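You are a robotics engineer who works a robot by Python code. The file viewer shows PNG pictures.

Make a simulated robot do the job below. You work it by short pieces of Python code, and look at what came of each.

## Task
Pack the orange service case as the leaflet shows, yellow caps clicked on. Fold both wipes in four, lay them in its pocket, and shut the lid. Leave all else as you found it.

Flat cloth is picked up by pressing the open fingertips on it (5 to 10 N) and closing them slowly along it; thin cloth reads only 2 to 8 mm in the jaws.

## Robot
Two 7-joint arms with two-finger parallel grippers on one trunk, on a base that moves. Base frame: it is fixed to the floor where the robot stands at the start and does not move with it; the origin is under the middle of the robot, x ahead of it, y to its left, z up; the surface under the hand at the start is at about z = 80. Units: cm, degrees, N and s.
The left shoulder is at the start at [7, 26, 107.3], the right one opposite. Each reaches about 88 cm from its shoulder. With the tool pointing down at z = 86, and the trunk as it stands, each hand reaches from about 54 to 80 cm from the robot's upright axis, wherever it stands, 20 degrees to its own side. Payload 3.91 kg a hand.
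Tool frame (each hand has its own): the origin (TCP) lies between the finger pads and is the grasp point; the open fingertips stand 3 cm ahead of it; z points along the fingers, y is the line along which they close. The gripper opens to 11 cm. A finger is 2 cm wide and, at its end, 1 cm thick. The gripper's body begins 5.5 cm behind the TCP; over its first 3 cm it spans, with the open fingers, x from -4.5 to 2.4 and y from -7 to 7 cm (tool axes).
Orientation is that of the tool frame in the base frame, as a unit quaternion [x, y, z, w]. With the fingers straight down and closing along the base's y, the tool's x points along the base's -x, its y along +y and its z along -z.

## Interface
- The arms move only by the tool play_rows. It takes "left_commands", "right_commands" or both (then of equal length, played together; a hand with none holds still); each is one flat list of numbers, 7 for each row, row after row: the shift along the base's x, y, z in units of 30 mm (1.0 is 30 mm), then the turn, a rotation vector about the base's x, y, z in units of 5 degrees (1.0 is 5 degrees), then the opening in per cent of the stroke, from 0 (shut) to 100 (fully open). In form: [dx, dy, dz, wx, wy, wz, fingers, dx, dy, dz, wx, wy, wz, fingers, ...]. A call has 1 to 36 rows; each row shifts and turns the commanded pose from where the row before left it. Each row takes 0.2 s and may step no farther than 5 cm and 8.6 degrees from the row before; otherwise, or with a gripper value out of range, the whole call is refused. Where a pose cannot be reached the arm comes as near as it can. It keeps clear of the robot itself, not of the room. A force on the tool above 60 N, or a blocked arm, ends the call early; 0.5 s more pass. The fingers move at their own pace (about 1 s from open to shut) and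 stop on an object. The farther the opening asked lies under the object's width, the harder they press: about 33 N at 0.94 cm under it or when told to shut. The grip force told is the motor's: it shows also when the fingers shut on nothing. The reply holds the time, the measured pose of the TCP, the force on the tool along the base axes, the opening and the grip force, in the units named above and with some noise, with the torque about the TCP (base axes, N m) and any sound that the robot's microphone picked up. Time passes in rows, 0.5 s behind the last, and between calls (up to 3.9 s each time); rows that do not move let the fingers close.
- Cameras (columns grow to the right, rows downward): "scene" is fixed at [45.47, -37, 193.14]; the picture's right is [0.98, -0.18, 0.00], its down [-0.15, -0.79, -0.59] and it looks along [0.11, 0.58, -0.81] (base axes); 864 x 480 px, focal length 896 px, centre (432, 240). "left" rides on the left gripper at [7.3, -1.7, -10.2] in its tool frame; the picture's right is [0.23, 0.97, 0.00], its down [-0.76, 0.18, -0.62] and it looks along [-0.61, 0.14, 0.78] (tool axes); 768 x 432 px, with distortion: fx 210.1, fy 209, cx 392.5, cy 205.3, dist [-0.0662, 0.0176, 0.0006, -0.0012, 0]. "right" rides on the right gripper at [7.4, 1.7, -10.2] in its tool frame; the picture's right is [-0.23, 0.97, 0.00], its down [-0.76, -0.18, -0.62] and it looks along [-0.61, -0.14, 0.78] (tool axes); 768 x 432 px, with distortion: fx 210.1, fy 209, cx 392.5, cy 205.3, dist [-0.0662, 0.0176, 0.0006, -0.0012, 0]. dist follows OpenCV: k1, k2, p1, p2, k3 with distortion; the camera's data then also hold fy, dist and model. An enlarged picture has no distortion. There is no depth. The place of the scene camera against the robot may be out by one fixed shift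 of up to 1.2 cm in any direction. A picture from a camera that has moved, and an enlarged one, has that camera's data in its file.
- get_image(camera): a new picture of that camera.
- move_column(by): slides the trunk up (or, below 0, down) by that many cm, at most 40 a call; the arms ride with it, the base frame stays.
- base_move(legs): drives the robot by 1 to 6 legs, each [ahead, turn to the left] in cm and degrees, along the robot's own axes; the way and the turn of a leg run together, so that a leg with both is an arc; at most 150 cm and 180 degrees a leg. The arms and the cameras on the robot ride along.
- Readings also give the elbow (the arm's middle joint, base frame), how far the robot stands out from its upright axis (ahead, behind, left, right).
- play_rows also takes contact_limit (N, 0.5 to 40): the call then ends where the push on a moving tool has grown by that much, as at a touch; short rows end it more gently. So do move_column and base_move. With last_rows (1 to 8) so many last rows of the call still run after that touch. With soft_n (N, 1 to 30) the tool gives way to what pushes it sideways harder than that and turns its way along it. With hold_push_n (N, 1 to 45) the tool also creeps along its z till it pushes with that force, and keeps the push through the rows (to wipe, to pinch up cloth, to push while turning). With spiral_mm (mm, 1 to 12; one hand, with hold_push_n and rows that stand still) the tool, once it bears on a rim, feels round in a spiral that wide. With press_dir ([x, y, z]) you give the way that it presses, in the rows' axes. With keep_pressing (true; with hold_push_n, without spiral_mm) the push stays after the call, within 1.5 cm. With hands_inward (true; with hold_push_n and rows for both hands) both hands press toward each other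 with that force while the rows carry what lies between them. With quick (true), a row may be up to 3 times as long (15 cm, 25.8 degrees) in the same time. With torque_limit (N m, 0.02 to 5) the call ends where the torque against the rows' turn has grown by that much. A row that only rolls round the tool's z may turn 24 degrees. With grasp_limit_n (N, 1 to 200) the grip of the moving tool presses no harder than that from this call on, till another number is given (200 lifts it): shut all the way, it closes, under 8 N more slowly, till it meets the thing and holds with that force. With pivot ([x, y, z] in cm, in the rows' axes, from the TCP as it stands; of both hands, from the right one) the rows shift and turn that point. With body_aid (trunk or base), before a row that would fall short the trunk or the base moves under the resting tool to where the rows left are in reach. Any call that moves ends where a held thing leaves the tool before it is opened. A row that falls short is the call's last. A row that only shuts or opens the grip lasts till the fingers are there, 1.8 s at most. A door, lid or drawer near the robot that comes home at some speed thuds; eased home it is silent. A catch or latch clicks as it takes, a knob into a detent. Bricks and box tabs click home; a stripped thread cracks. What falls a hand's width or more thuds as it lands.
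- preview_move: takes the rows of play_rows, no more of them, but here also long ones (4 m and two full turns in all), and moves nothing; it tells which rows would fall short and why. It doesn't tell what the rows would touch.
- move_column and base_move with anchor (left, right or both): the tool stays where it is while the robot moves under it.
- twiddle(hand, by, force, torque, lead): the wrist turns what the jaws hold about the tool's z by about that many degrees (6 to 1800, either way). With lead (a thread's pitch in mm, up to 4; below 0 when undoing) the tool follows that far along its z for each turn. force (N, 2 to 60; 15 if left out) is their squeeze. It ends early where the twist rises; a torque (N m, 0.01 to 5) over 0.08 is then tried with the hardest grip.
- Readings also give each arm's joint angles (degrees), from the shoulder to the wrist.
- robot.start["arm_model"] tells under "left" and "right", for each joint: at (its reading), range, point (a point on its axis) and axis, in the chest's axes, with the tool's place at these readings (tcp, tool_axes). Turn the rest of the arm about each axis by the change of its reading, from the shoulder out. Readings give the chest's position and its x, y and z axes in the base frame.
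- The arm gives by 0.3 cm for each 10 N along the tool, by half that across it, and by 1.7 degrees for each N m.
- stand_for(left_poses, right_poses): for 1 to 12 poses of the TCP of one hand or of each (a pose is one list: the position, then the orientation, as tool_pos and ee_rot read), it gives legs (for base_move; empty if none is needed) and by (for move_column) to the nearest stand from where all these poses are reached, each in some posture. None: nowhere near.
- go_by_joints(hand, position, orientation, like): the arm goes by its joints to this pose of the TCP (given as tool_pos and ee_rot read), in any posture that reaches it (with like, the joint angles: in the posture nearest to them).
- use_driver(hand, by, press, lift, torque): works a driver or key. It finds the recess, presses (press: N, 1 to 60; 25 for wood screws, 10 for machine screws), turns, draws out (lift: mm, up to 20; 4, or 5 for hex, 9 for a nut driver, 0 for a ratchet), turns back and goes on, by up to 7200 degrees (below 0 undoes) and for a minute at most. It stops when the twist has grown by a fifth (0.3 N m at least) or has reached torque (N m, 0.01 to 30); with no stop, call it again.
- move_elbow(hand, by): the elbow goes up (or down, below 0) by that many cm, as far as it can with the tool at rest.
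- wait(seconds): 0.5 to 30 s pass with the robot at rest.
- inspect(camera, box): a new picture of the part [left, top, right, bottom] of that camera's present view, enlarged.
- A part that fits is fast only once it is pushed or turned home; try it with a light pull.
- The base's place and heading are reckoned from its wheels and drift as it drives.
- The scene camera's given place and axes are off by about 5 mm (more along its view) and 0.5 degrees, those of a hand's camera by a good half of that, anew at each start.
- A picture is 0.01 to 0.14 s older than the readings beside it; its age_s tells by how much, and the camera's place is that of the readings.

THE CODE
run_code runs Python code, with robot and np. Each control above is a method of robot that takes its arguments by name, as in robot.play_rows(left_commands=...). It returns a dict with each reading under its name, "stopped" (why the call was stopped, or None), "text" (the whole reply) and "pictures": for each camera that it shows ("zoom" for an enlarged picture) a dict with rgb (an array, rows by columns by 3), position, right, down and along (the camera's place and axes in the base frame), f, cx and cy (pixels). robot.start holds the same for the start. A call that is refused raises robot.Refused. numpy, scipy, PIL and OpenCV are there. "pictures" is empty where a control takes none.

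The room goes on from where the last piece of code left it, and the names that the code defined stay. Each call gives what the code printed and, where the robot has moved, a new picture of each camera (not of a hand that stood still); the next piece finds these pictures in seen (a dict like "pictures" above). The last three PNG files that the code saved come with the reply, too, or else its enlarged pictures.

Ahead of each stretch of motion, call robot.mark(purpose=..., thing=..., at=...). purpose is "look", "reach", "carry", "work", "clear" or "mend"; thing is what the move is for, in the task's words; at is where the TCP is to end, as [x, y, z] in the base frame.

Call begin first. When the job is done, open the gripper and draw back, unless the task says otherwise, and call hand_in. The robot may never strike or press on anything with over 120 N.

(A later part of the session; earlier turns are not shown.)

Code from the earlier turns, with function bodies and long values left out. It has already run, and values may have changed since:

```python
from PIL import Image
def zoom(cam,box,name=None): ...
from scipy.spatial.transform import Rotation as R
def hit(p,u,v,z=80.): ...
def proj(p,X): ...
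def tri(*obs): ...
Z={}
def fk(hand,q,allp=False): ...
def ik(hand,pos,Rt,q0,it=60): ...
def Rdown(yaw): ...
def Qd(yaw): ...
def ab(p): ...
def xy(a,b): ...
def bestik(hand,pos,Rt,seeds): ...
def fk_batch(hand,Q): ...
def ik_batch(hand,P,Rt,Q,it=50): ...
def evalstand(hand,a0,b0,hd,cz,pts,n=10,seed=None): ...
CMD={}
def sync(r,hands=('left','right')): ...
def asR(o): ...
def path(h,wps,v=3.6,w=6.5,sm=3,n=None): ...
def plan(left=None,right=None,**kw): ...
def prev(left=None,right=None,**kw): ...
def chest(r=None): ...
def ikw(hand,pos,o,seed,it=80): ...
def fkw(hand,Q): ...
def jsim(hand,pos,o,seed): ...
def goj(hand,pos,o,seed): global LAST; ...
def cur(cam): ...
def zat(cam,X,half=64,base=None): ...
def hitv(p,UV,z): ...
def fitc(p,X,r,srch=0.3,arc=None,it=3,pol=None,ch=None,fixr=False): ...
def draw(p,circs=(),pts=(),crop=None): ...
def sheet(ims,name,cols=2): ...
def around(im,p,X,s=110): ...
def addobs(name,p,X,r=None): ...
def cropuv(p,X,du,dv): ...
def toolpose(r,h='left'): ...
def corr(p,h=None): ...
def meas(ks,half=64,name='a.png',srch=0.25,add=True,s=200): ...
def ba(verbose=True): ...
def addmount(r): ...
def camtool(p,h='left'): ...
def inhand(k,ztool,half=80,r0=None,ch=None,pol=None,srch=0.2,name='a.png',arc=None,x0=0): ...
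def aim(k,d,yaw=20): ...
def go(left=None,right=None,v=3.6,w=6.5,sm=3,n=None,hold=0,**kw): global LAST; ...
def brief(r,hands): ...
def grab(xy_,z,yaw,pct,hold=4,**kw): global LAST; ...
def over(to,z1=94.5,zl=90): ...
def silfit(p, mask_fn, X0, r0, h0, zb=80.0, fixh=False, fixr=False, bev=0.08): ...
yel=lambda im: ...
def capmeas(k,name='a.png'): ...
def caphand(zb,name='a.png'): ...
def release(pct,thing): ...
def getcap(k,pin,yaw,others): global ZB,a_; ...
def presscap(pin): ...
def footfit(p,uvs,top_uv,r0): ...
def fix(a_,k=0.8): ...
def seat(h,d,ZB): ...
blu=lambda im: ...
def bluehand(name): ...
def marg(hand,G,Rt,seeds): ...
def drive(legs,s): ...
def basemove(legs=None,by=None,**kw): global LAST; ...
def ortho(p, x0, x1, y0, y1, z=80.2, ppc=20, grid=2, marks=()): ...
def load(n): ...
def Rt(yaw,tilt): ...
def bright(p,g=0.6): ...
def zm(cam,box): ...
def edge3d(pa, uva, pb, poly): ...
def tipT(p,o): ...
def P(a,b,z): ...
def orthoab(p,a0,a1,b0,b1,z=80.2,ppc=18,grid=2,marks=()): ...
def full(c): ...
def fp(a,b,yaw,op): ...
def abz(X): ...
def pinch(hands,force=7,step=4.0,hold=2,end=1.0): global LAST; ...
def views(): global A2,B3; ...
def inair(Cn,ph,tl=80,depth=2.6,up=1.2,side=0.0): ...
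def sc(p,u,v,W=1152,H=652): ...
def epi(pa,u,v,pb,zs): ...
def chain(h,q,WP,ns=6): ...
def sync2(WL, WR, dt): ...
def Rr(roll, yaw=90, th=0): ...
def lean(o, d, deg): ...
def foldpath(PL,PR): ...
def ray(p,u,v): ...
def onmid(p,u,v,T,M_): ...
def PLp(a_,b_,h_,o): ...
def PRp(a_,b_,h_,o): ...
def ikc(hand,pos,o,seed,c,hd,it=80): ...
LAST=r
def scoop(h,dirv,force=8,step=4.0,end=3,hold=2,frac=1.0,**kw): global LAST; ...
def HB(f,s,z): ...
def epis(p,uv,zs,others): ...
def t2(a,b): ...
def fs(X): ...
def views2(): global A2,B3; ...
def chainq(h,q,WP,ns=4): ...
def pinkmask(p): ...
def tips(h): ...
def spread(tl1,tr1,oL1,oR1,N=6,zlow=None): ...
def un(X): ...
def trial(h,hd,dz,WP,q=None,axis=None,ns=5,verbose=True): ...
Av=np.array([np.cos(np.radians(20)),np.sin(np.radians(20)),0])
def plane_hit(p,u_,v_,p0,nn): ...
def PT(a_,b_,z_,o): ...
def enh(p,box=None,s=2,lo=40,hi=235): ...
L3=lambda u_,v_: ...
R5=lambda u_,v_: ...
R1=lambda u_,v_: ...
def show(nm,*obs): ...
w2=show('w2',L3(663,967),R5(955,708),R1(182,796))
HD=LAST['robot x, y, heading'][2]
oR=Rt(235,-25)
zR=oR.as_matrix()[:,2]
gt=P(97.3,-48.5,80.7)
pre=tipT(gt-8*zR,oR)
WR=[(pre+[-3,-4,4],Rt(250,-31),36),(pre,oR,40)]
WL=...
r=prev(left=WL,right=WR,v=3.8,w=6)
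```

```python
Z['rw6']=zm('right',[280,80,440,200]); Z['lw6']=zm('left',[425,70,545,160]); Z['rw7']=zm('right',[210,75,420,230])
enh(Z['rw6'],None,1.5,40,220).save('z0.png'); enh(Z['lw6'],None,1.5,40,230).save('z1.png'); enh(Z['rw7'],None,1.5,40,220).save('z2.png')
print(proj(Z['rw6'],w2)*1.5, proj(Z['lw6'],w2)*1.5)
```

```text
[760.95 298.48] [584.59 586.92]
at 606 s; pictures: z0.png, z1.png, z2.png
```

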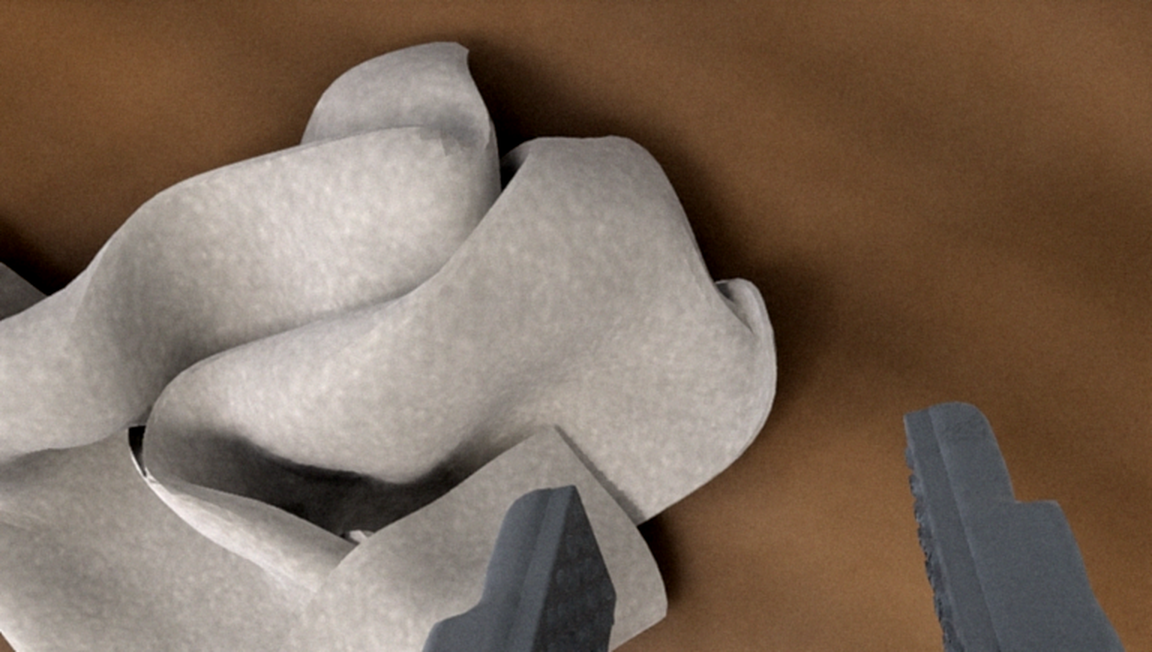

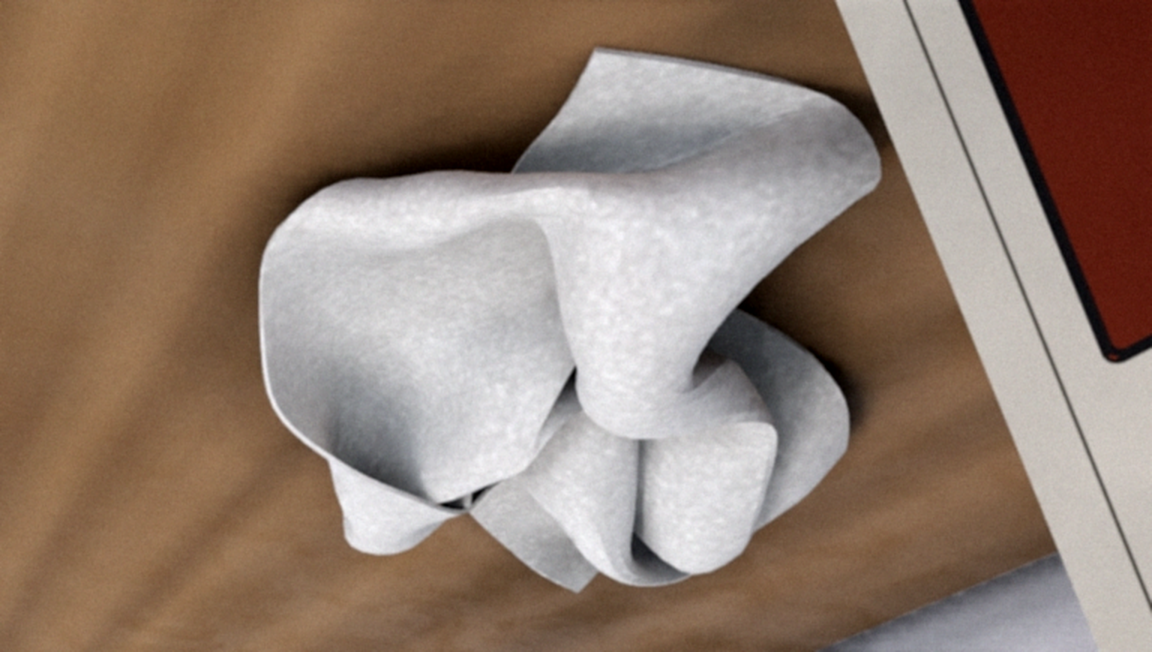

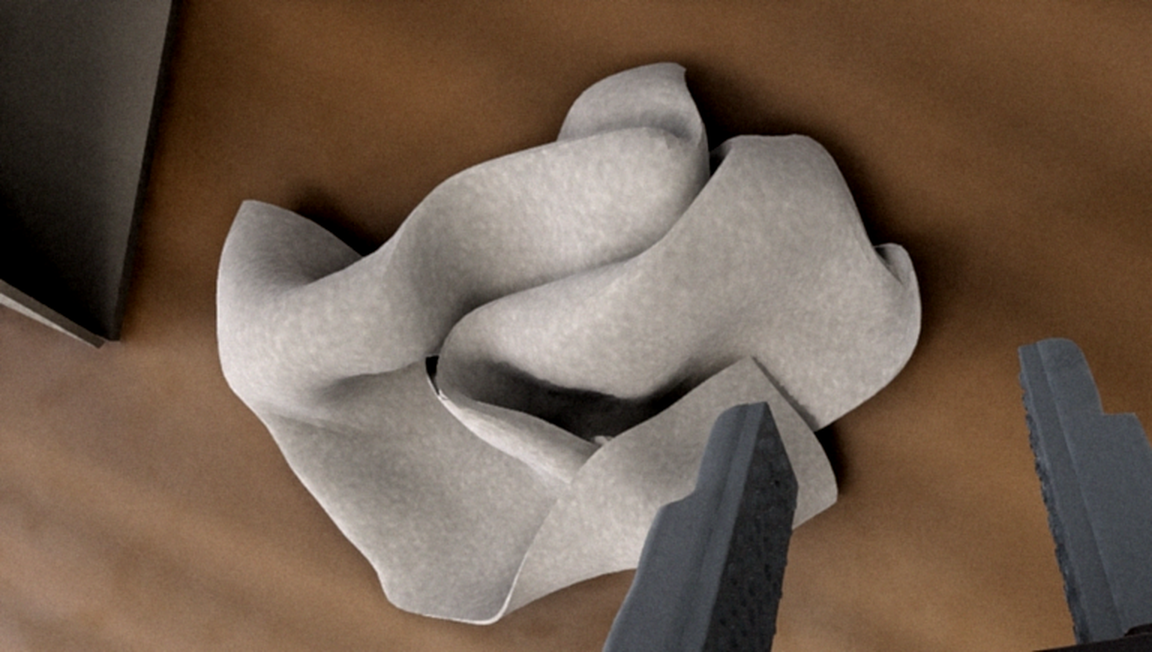

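```python
R6=lambda u_,v_:(Z['rw6'],u_/1.5,v_/1.5); L6=lambda u_,v_:(Z['lw6'],u_/1.5,v_/1.5)
w2=show('w2',R5(955,708),L6(580,592)); print(proj(Z['rw6'],w2)*1.5)
show('w2 3',R5(955,708),L6(580,592),R6(760,292))
show('w2 r',R5(955,708),R6(752,283))
show('side',R5(918,692),R6(720,283))
show('w3',R5(678,645),R6(555,426))
show('rim end',R5(652,760),R6(640,525))
show('rim',R5(830,785),R6(765,420))
show('valley',R5(895,740),R6(752,330))
show('ridge',R5(985,570),R6(640,145))
zz=zm('right',[370,115,410,175]); enh(zz,None,1.5,40,220).save('z0.png')
print(np.round(ab(Z['rw6']['position']),1),Z['rw6']['position'][2])
```

```text
w2 [ 97.3 -48.8] 81.9 [0.06 0.06]
[766.59 306.21]
w2 3 [ 97.4 -48.7] 81.9 [0.13 0.09 0.17]
w2 r [ 97.7 -48.3] 81.1 [0.08 0.08]
side [ 97.4 -47.6] 80.7 [0.02 0.02]
w3 [ 93.4 -45.4] 80.2 [0.03 0.03]
rim end [ 92.3 -48. ] 80.4 [0.08 0.08]
rim [ 95.3 -49.5] 80.9 [0.03 0.03]
valley [ 96.8 -48.6] 80.6 [0.01 0.01]
ridge [ 99.1 -45.2] 80.7 [0.02 0.02]
[ 96.4 -51.1] 103.4490620491919
at 606 s; pictures: z0.png
```

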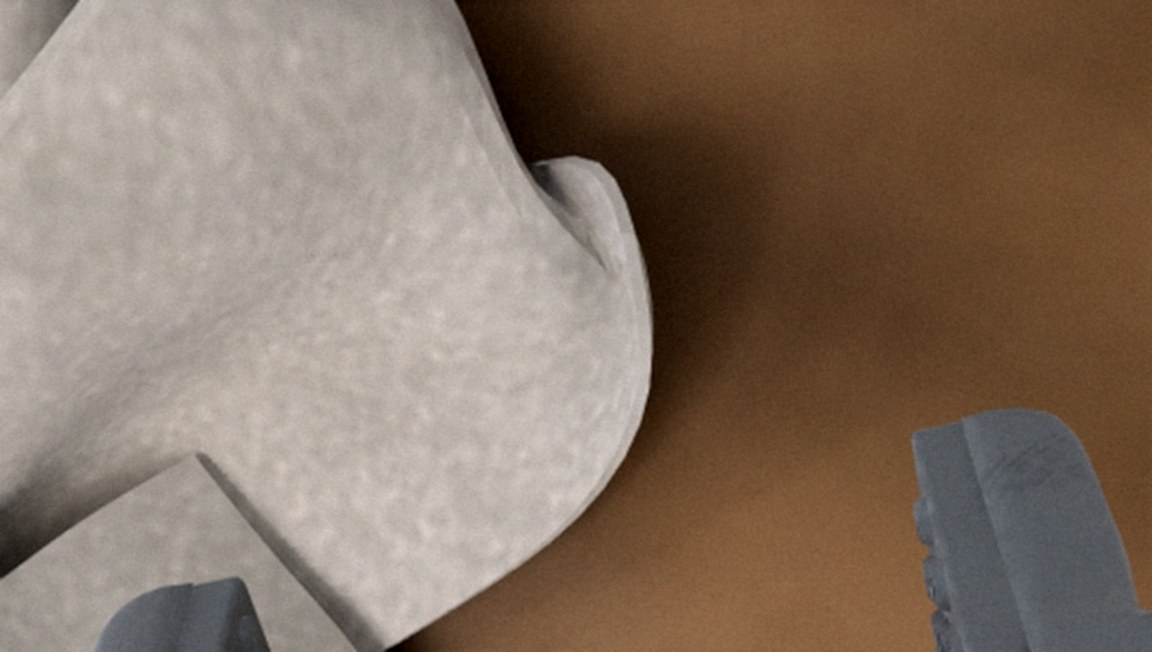

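```python
oR=Rt(226,-8); zR=oR.as_matrix()[:,2]
gt=P(96.85,-48.75,80.38)
WR=[(tipT(gt-3.5*zR,oR),oR,17,1.5),(tipT(gt,oR),oR,17,1.0)]
r=prev(right=WR,w=5)
if 'every row' in r['text']:
    robot.mark(purpose='reach',thing='white wipe',at=[float(x) for x in WR[-1][0]])
    r=go(right=WR,w=5)
    zz=zm('right',[335,115,455,205]); enh(zz,None,1.3,30,220).save('z0.png')
    zl=zm('left',[450,115,530,170]); enh(zl,None,1.3,30,220).save('z1.png')
    T_=R.from_quat(r['right_ee_rot']).as_matrix(); tp=np.array(r['right_tool_pos'])+3*T_[:,2]; print(np.round(ab(tp),2),tp[2],r['chest position'])
```

```text
{'right': 10} every row is in reach
right pos [107.43, -12.98, 83.4] yaw -133.9 z [0.094, 0.105, -0.99] F [-0.1, -0.4, 0.2] M [0.06, -0.02, 0.02] open 1.88 grip 0.0 q [74, -9, -136, 18, -48, 29, -62]
t 608.2 []
[ 96.88 -48.74] 80.4299813966514 [40.29, -31.74, 130.45]
at 608 s; pictures: scene, right, z0.png, z1.png
```

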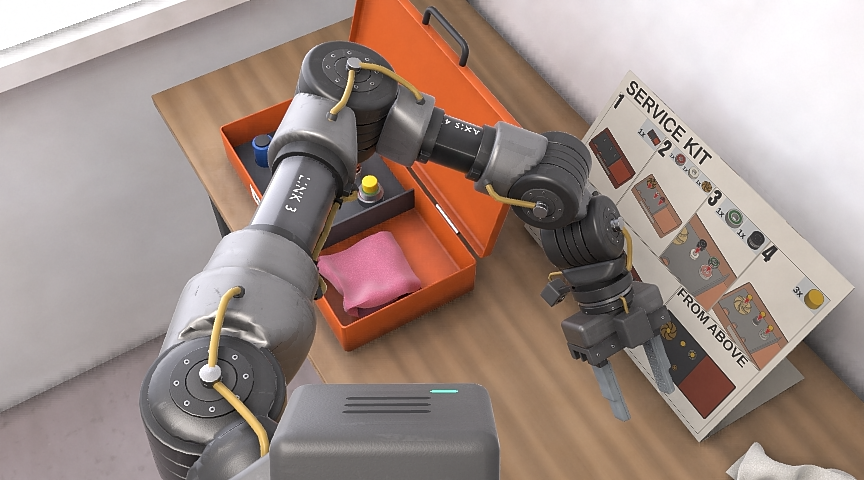

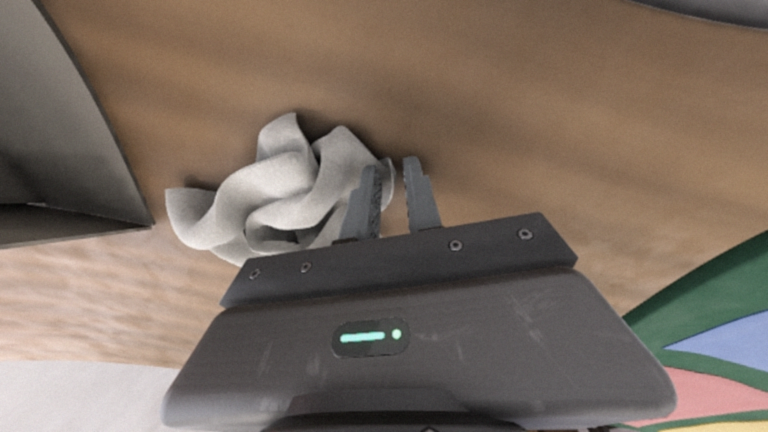

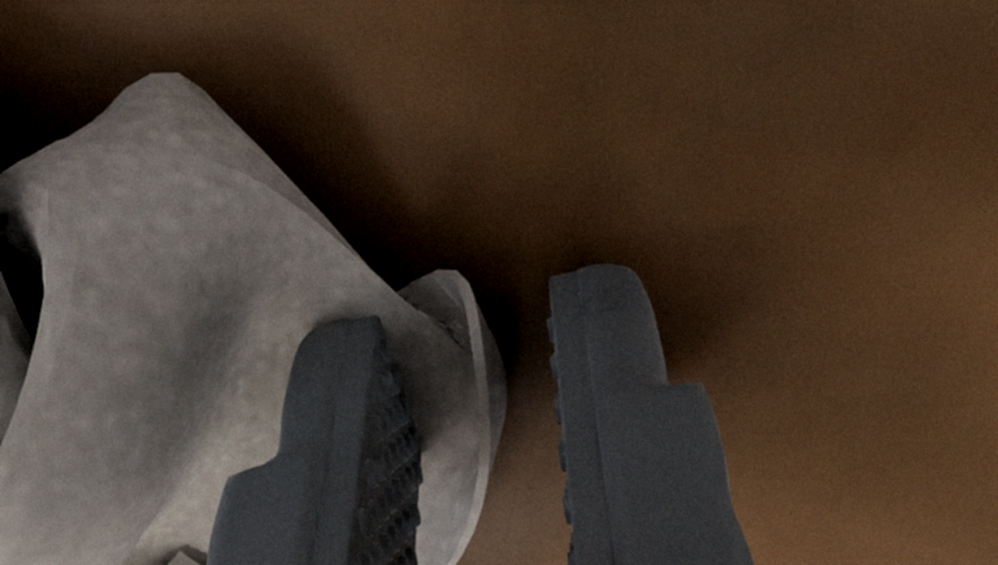

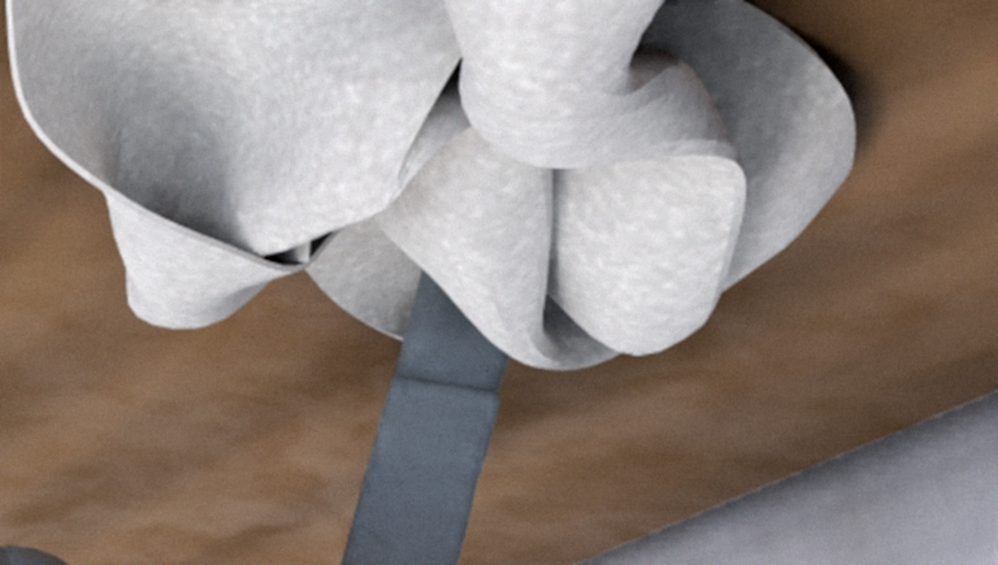

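```python
robot.mark(purpose='reach',thing='white wipe',at=[float(x) for x in CMD['right'][0]-[0,0,0.2]])
r=robot.play_rows(right_commands=[0,0,-0.06,0,0,0,17]+[0,0,0,0,0,0,0]*2,grasp_limit_n=25); LAST=r
CMD['right'][0]=CMD['right'][0]-[0,0,0.18]; CMD['right'][2]=0; brief(r,['right'])
zz=zm('right',[335,115,455,205]); enh(zz,None,1.3,30,200).save('z0.png')
```

```text
right pos [107.38, -12.98, 83.29] yaw -133.9 z [0.094, 0.105, -0.99] F [-0.2, 0.3, 3.3] M [0.08, 0.0, 0.02] open 0.17 grip 32.7 q [73, -9, -136, 18, -48, 29, -62]
t 609.5 []
at 610 s; pictures: scene, right, z0.png
```

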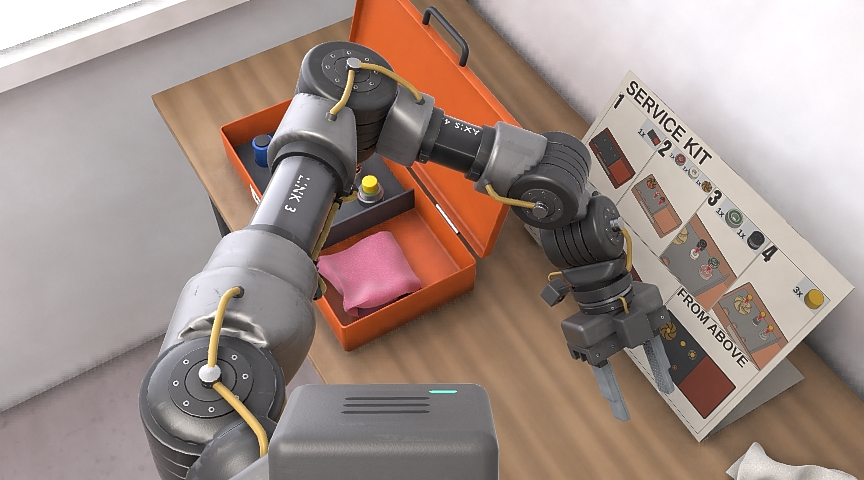

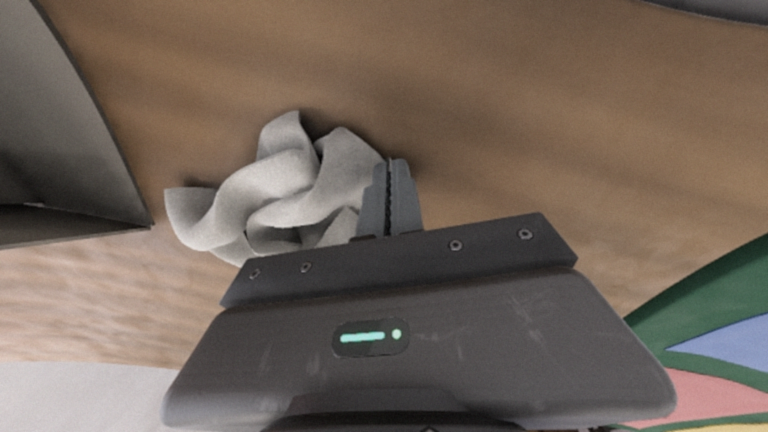

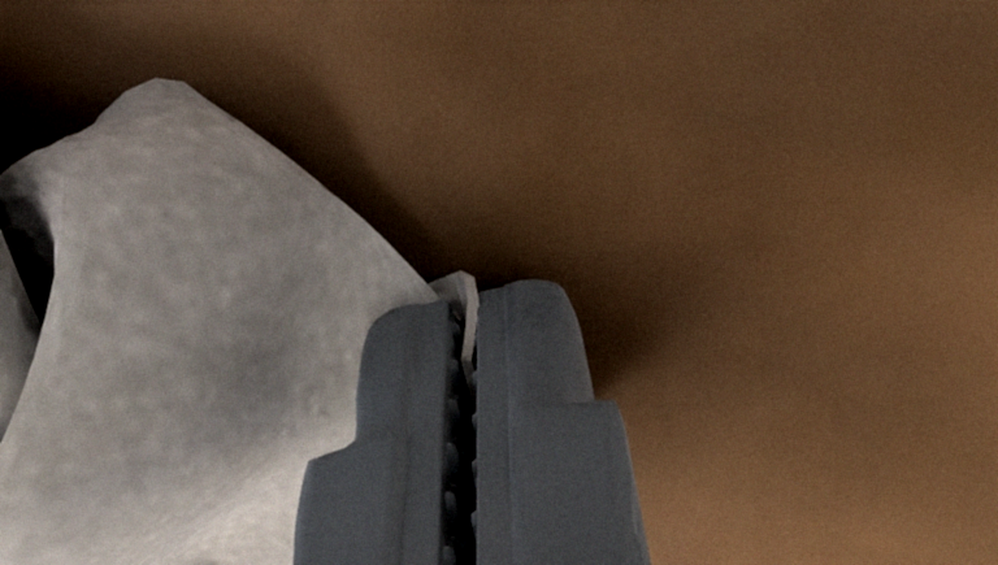

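```python
WR=[(PT(96.3,-49.2,84,Rt(230,-8)),Rt(230,-8),0,1.3),(PT(90,-52,95,Rt(262,-5)),Rt(262,-5),0,2.2),(PT(82,-54,104,Rt(290,0)),Rt(290,0),0,2.2),(PT(80,-54,113,Rt(290,0)),Rt(290,0),0,1.6)]
WL=[(PT(77,-28,95,Rt(-70,62)),Rt(-70,62),55)]
r=prev(left=WL,right=WR,w=5)
if 'every row' in r['text']:
    robot.mark(purpose='carry',thing='white wipe',at=[float(x) for x in WR[-1][0]])
    r=go(left=WL,right=WR,w=5)
    pl=full('left'); pr=full('right'); bright(pl,0.8).save('l0.png'); bright(pr,0.8).save('r0.png')
```

```text
{'left': 23, 'right': 23} every row is in reach
left pos [81.09, 2.46, 96.38] yaw -69.9 z [0.302, -0.828, -0.473] F [0.1, -0.3, 0.0] M [0.0, 0.02, -0.01] open 6.11 grip 0.2 q [70, 42, -98, 90, -26, 32, 48]
right pos [93.64, -23.41, 116.0] yaw -70.0 z [-0.001, -0.002, -1.0] F [0.4, -0.3, -0.7] M [0.05, 0.05, -0.03] open 0.17 grip 32.7 q [122, 19, -117, 103, -68, 26, -92]
t 614.5 []
at 615 s; pictures: scene, right, left, l0.png, r0.png
```

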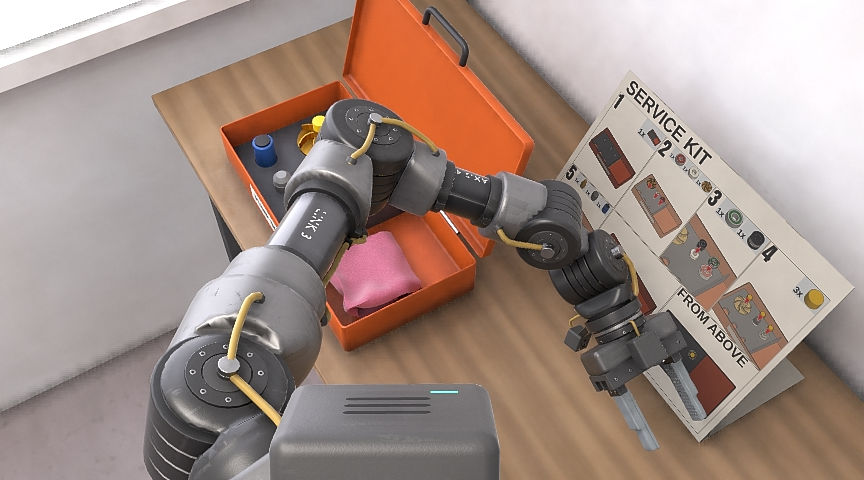

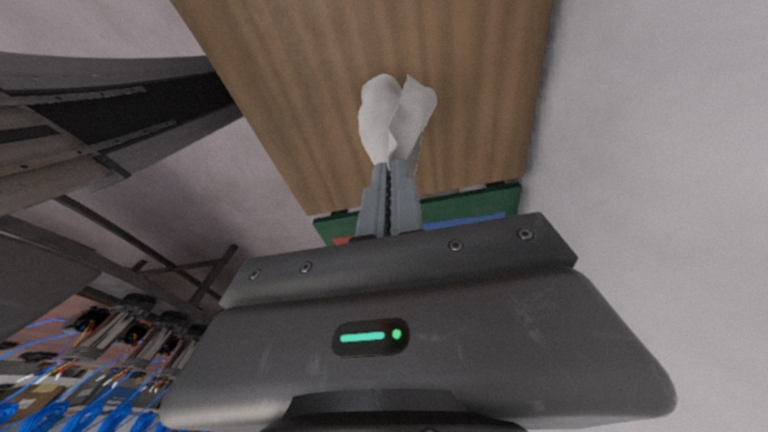

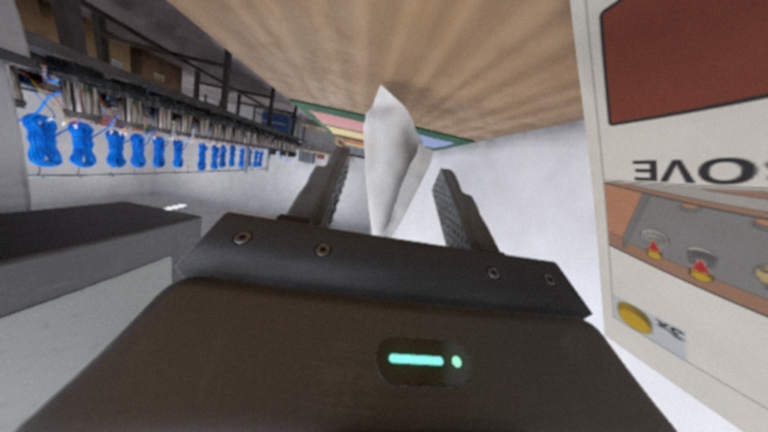

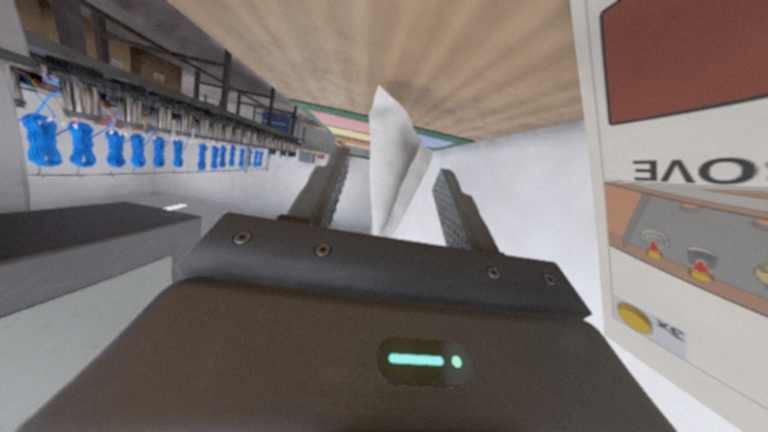

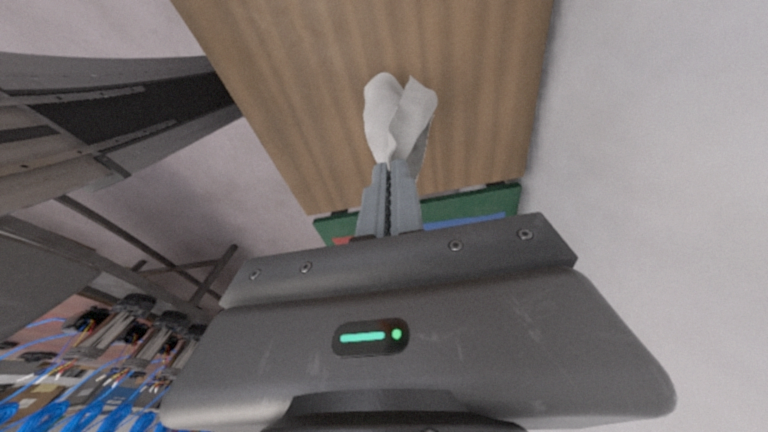

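```python
zr=zm('right',[330,55,470,190]); zl=zm('left',[330,70,470,240])
enh(zr,None,1.5,30,220).save('z0.png'); enh(zl,None,1.5,30,220).transpose(Image.ROTATE_180).save('z1.png')
print(np.round(ab(zl['position']),1),zl['position'][2],np.round(ab(zr['position']),1),zr['position'][2])
```

```text
[ 75.4 -13.3] 94.8581775865194 [ 81.7 -46.4] 126.5312215690208
at 620 s; pictures: z0.png, z1.png
```

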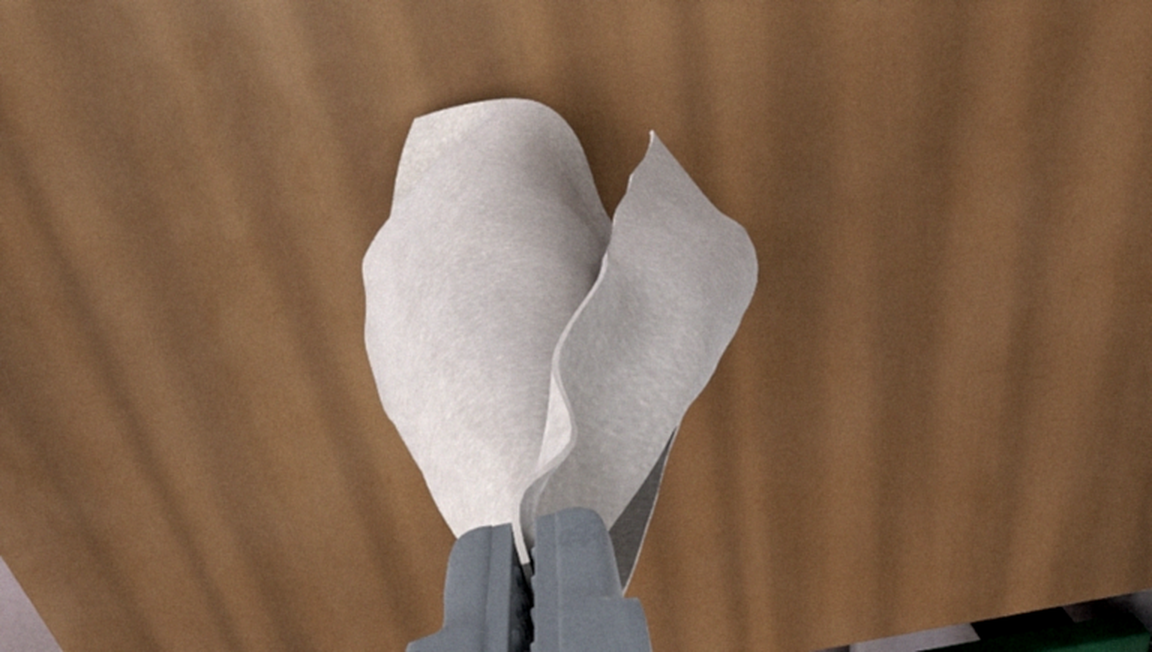

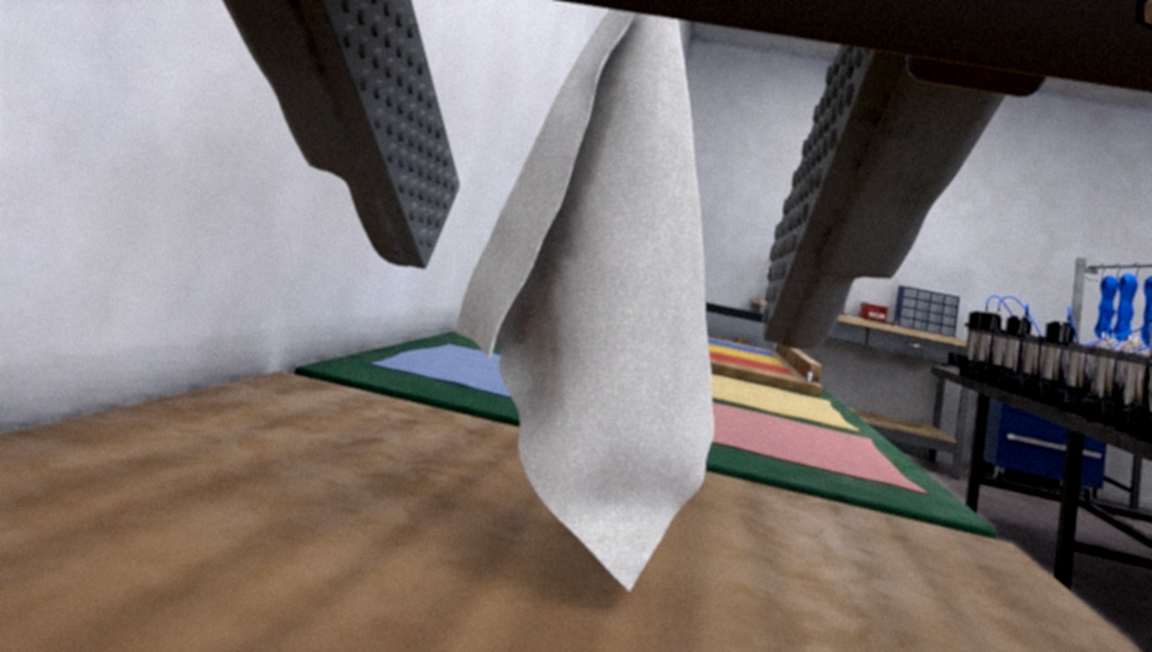

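```python
RR=lambda u_,v_:(zr,u_/1.5,v_/1.5); LL=lambda u_,v_:(zl,(1152-u_)/1.5,(652-v_)/1.5)
c1=show('corner',RR(652,131),LL(490,355)); show('bottom',RR(415,119),LL(630,590)); show('bend',RR(757,262),LL(457,330))
def epi(pA,uvA,pB,zs_):
    return [np.round(proj(pB,hit(pA,*uvA,z_))*1.5).tolist() for z_ in zs_]
for nm,uv in (('hem a',(612,225)),('hem b',(560,345)),('body edge',(590,185)),('body top',(520,98)),('body left',(363,265))):
    print(nm,[(z_,np.round(ab(hit(*RR(*uv),z_)),1).tolist(),(np.array([1152,652])-np.round(proj(zl,hit(*RR(*uv),z_))*1.5)).tolist()) for z_ in (84,87,90,94,98,102)])
ims=[]
for i in range(6):
    z_=zm('right',[340,60,460,170]); ims.append(enh(z_,(150,0,620,435),1,30,220))
sheet(ims,'z0.png',3)
```

```text
corner [ 84.4 -51.8] 89.2 [0.04 0.04]
bottom [ 75.8 -50.5] 81.0 [0.08 0.08]
bend [ 87.5 -56.6] 89.5 [0.07 0.07]
hem a [(84, [82.8, -55.4], [514.0, 457.0]), (87, [82.7, -54.8], [525.0, 400.0]), (90, [82.6, -54.2], [537.0, 343.0]), (94, [82.5, -53.3], [552.0, 266.0]), (98, [82.4, -52.5], [567.0, 188.0]), (102, [82.3, -51.6], [582.0, 109.0])]
hem b [(84, [79.8, -59.5], [581.0, 453.0]), (87, [79.9, -58.6], [587.0, 401.0]), (90, [80.1, -57.7], [594.0, 348.0]), (94, [80.2, -56.5], [602.0, 275.0]), (98, [80.4, -55.2], [611.0, 201.0]), (102, [80.6, -54.0], [620.0, 124.0])]
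body edge [(84, [82.2, -53.9], [518.0, 467.0]), (87, [82.2, -53.3], [530.0, 407.0]), (90, [82.1, -52.8], [541.0, 347.0]), (94, [82.1, -52.1], [556.0, 267.0]), (98, [82.0, -51.4], [571.0, 187.0]), (102, [82.0, -50.7], [587.0, 107.0])]
body top [(84, [80.2, -50.5], [544.0, 495.0]), (87, [80.3, -50.2], [555.0, 428.0]), (90, [80.4, -49.9], [565.0, 361.0]), (94, [80.6, -49.5], [578.0, 273.0]), (98, [80.7, -49.1], [592.0, 187.0]), (102, [80.9, -48.7], [605.0, 102.0])]
body left [(84, [72.6, -54.6], [709.0, 509.0]), (87, [73.3, -54.0], [707.0, 446.0]), (90, [73.9, -53.5], [705.0, 382.0]), (94, [74.8, -52.7], [702.0, 297.0]), (98, [75.6, -51.9], [700.0, 213.0]), (102, [76.5, -51.1], [697.0, 128.0])]
at 620 s; pictures: z0.png
```

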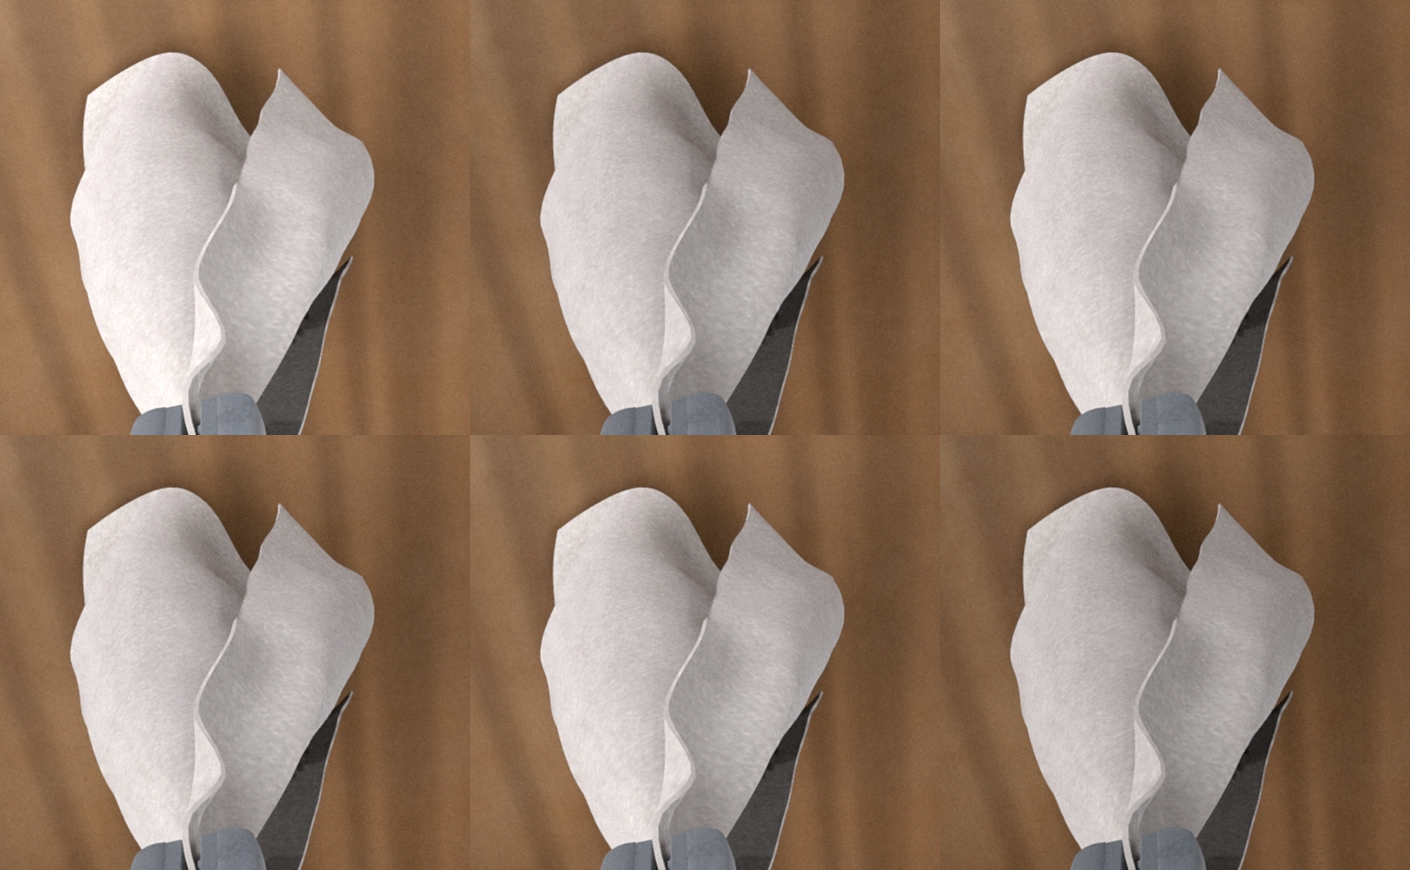

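```python
zr=zm('right',[330,55,470,190]); zl=zm('left',[330,70,470,240])
Rg,zg,G=inair(c1,-38,80,depth=-2.5,up=1.2)
WL=[(G-6*zg+[0,0,0.5],Rt(-44,77),36),(G,Rg,30,1.8)]
r=prev(left=WL,w=5,v=2.8)
if 'every row' in r['text']:
    robot.mark(purpose='reach',thing='white wipe',at=[float(x) for x in G])
    r=go(left=WL,w=5,v=2.8)
    zr=zm('right',[350,40,490,175]); zl=zm('left',[310,80,470,240])
    enh(zr,None,1.5,30,220).save('z0.png'); enh(zl,None,1.5,30,220).transpose(Image.ROTATE_180).save('z1.png')
    print(proj(zr,c1)*1.5,np.array([1152,652])-proj(zl,c1)*1.5)
```

```text
{'left': 12} every row is in reach
left pos [92.83, -16.53, 90.91] yaw -38.0 z [0.775, -0.607, -0.174] F [0.4, -0.3, 0.0] M [-0.01, 0.02, -0.01] open 3.43 grip 0.1 q [44, 17, -88, 82, 8, -1, 49]
t 623.2 []
[553.65 207.21] [557.   364.48]
at 623 s; pictures: scene, left, z0.png, z1.png
```

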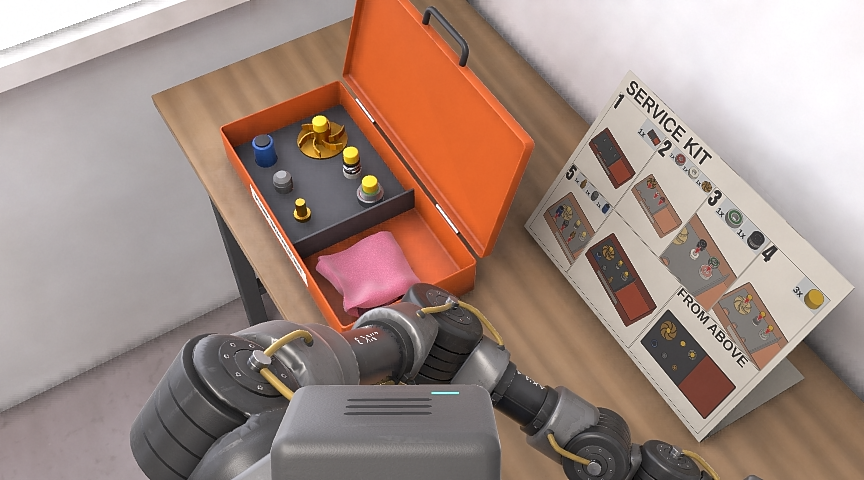

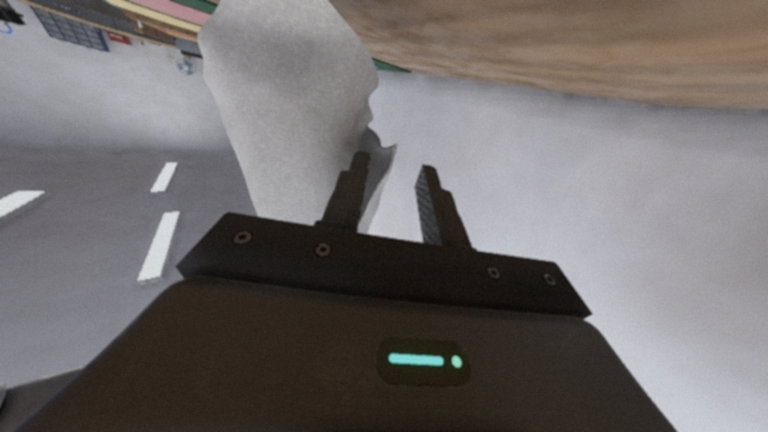

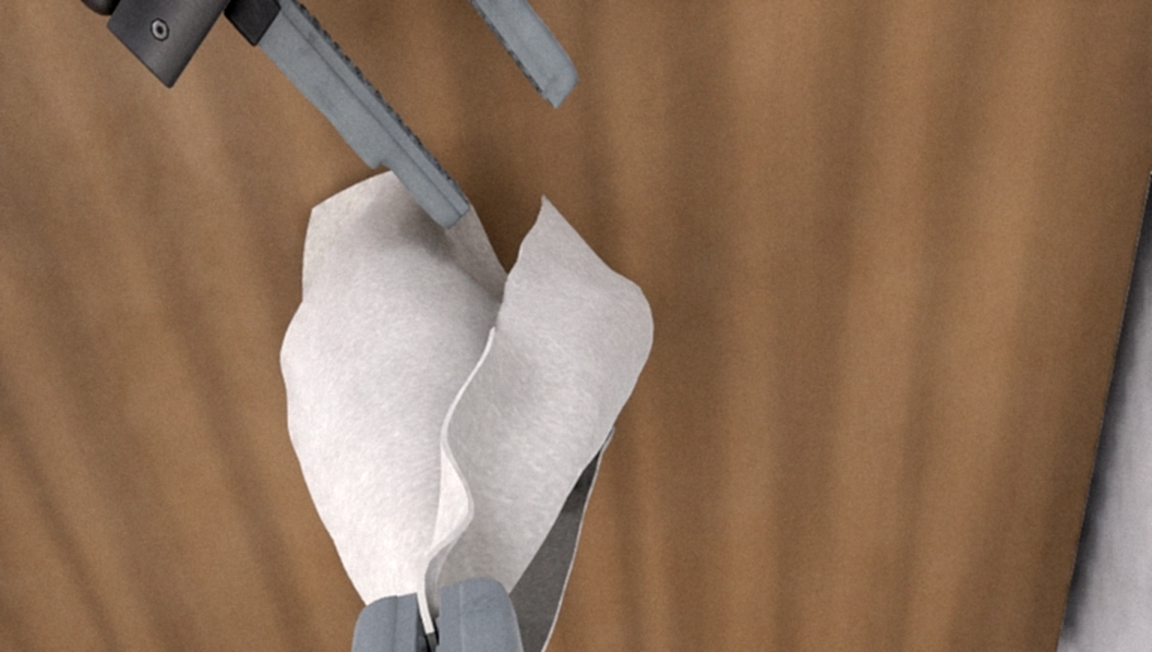

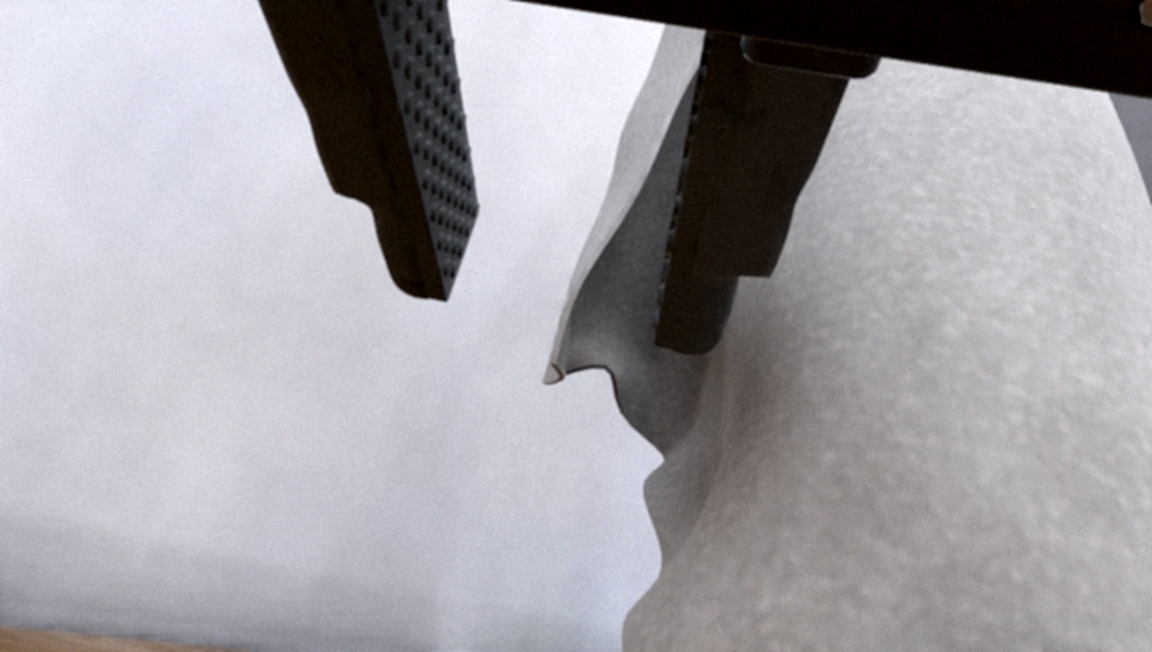

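```python
c2=show('corner',RR(543,196),LL(553,362))
Rg,zg,G=inair(c2,-38,80,depth=2.2,up=0.8)
robot.mark(purpose='reach',thing='white wipe',at=[float(x) for x in G])
r=go(left=[(G,Rg,26,1.2)],sm=2)
zr=zm('right',[350,40,490,175]); zl=zm('left',[310,80,470,240])
enh(zr,None,1.5,30,220).save('z0.png'); enh(zl,None,1.5,10,200).transpose(Image.ROTATE_180).save('z1.png')
```

```text
corner [ 84.1 -51.4] 89.2 [0.04 0.04]
left pos [96.11, -19.12, 90.46] yaw -38.1 z [0.774, -0.608, -0.175] F [0.2, -0.4, 0.0] M [-0.01, 0.02, 0.01] open 2.84 grip 0.1 q [45, 10, -86, 73, 7, 1, 49]
t 624.9 []
at 626 s; pictures: scene, left, z0.png, z1.png
```

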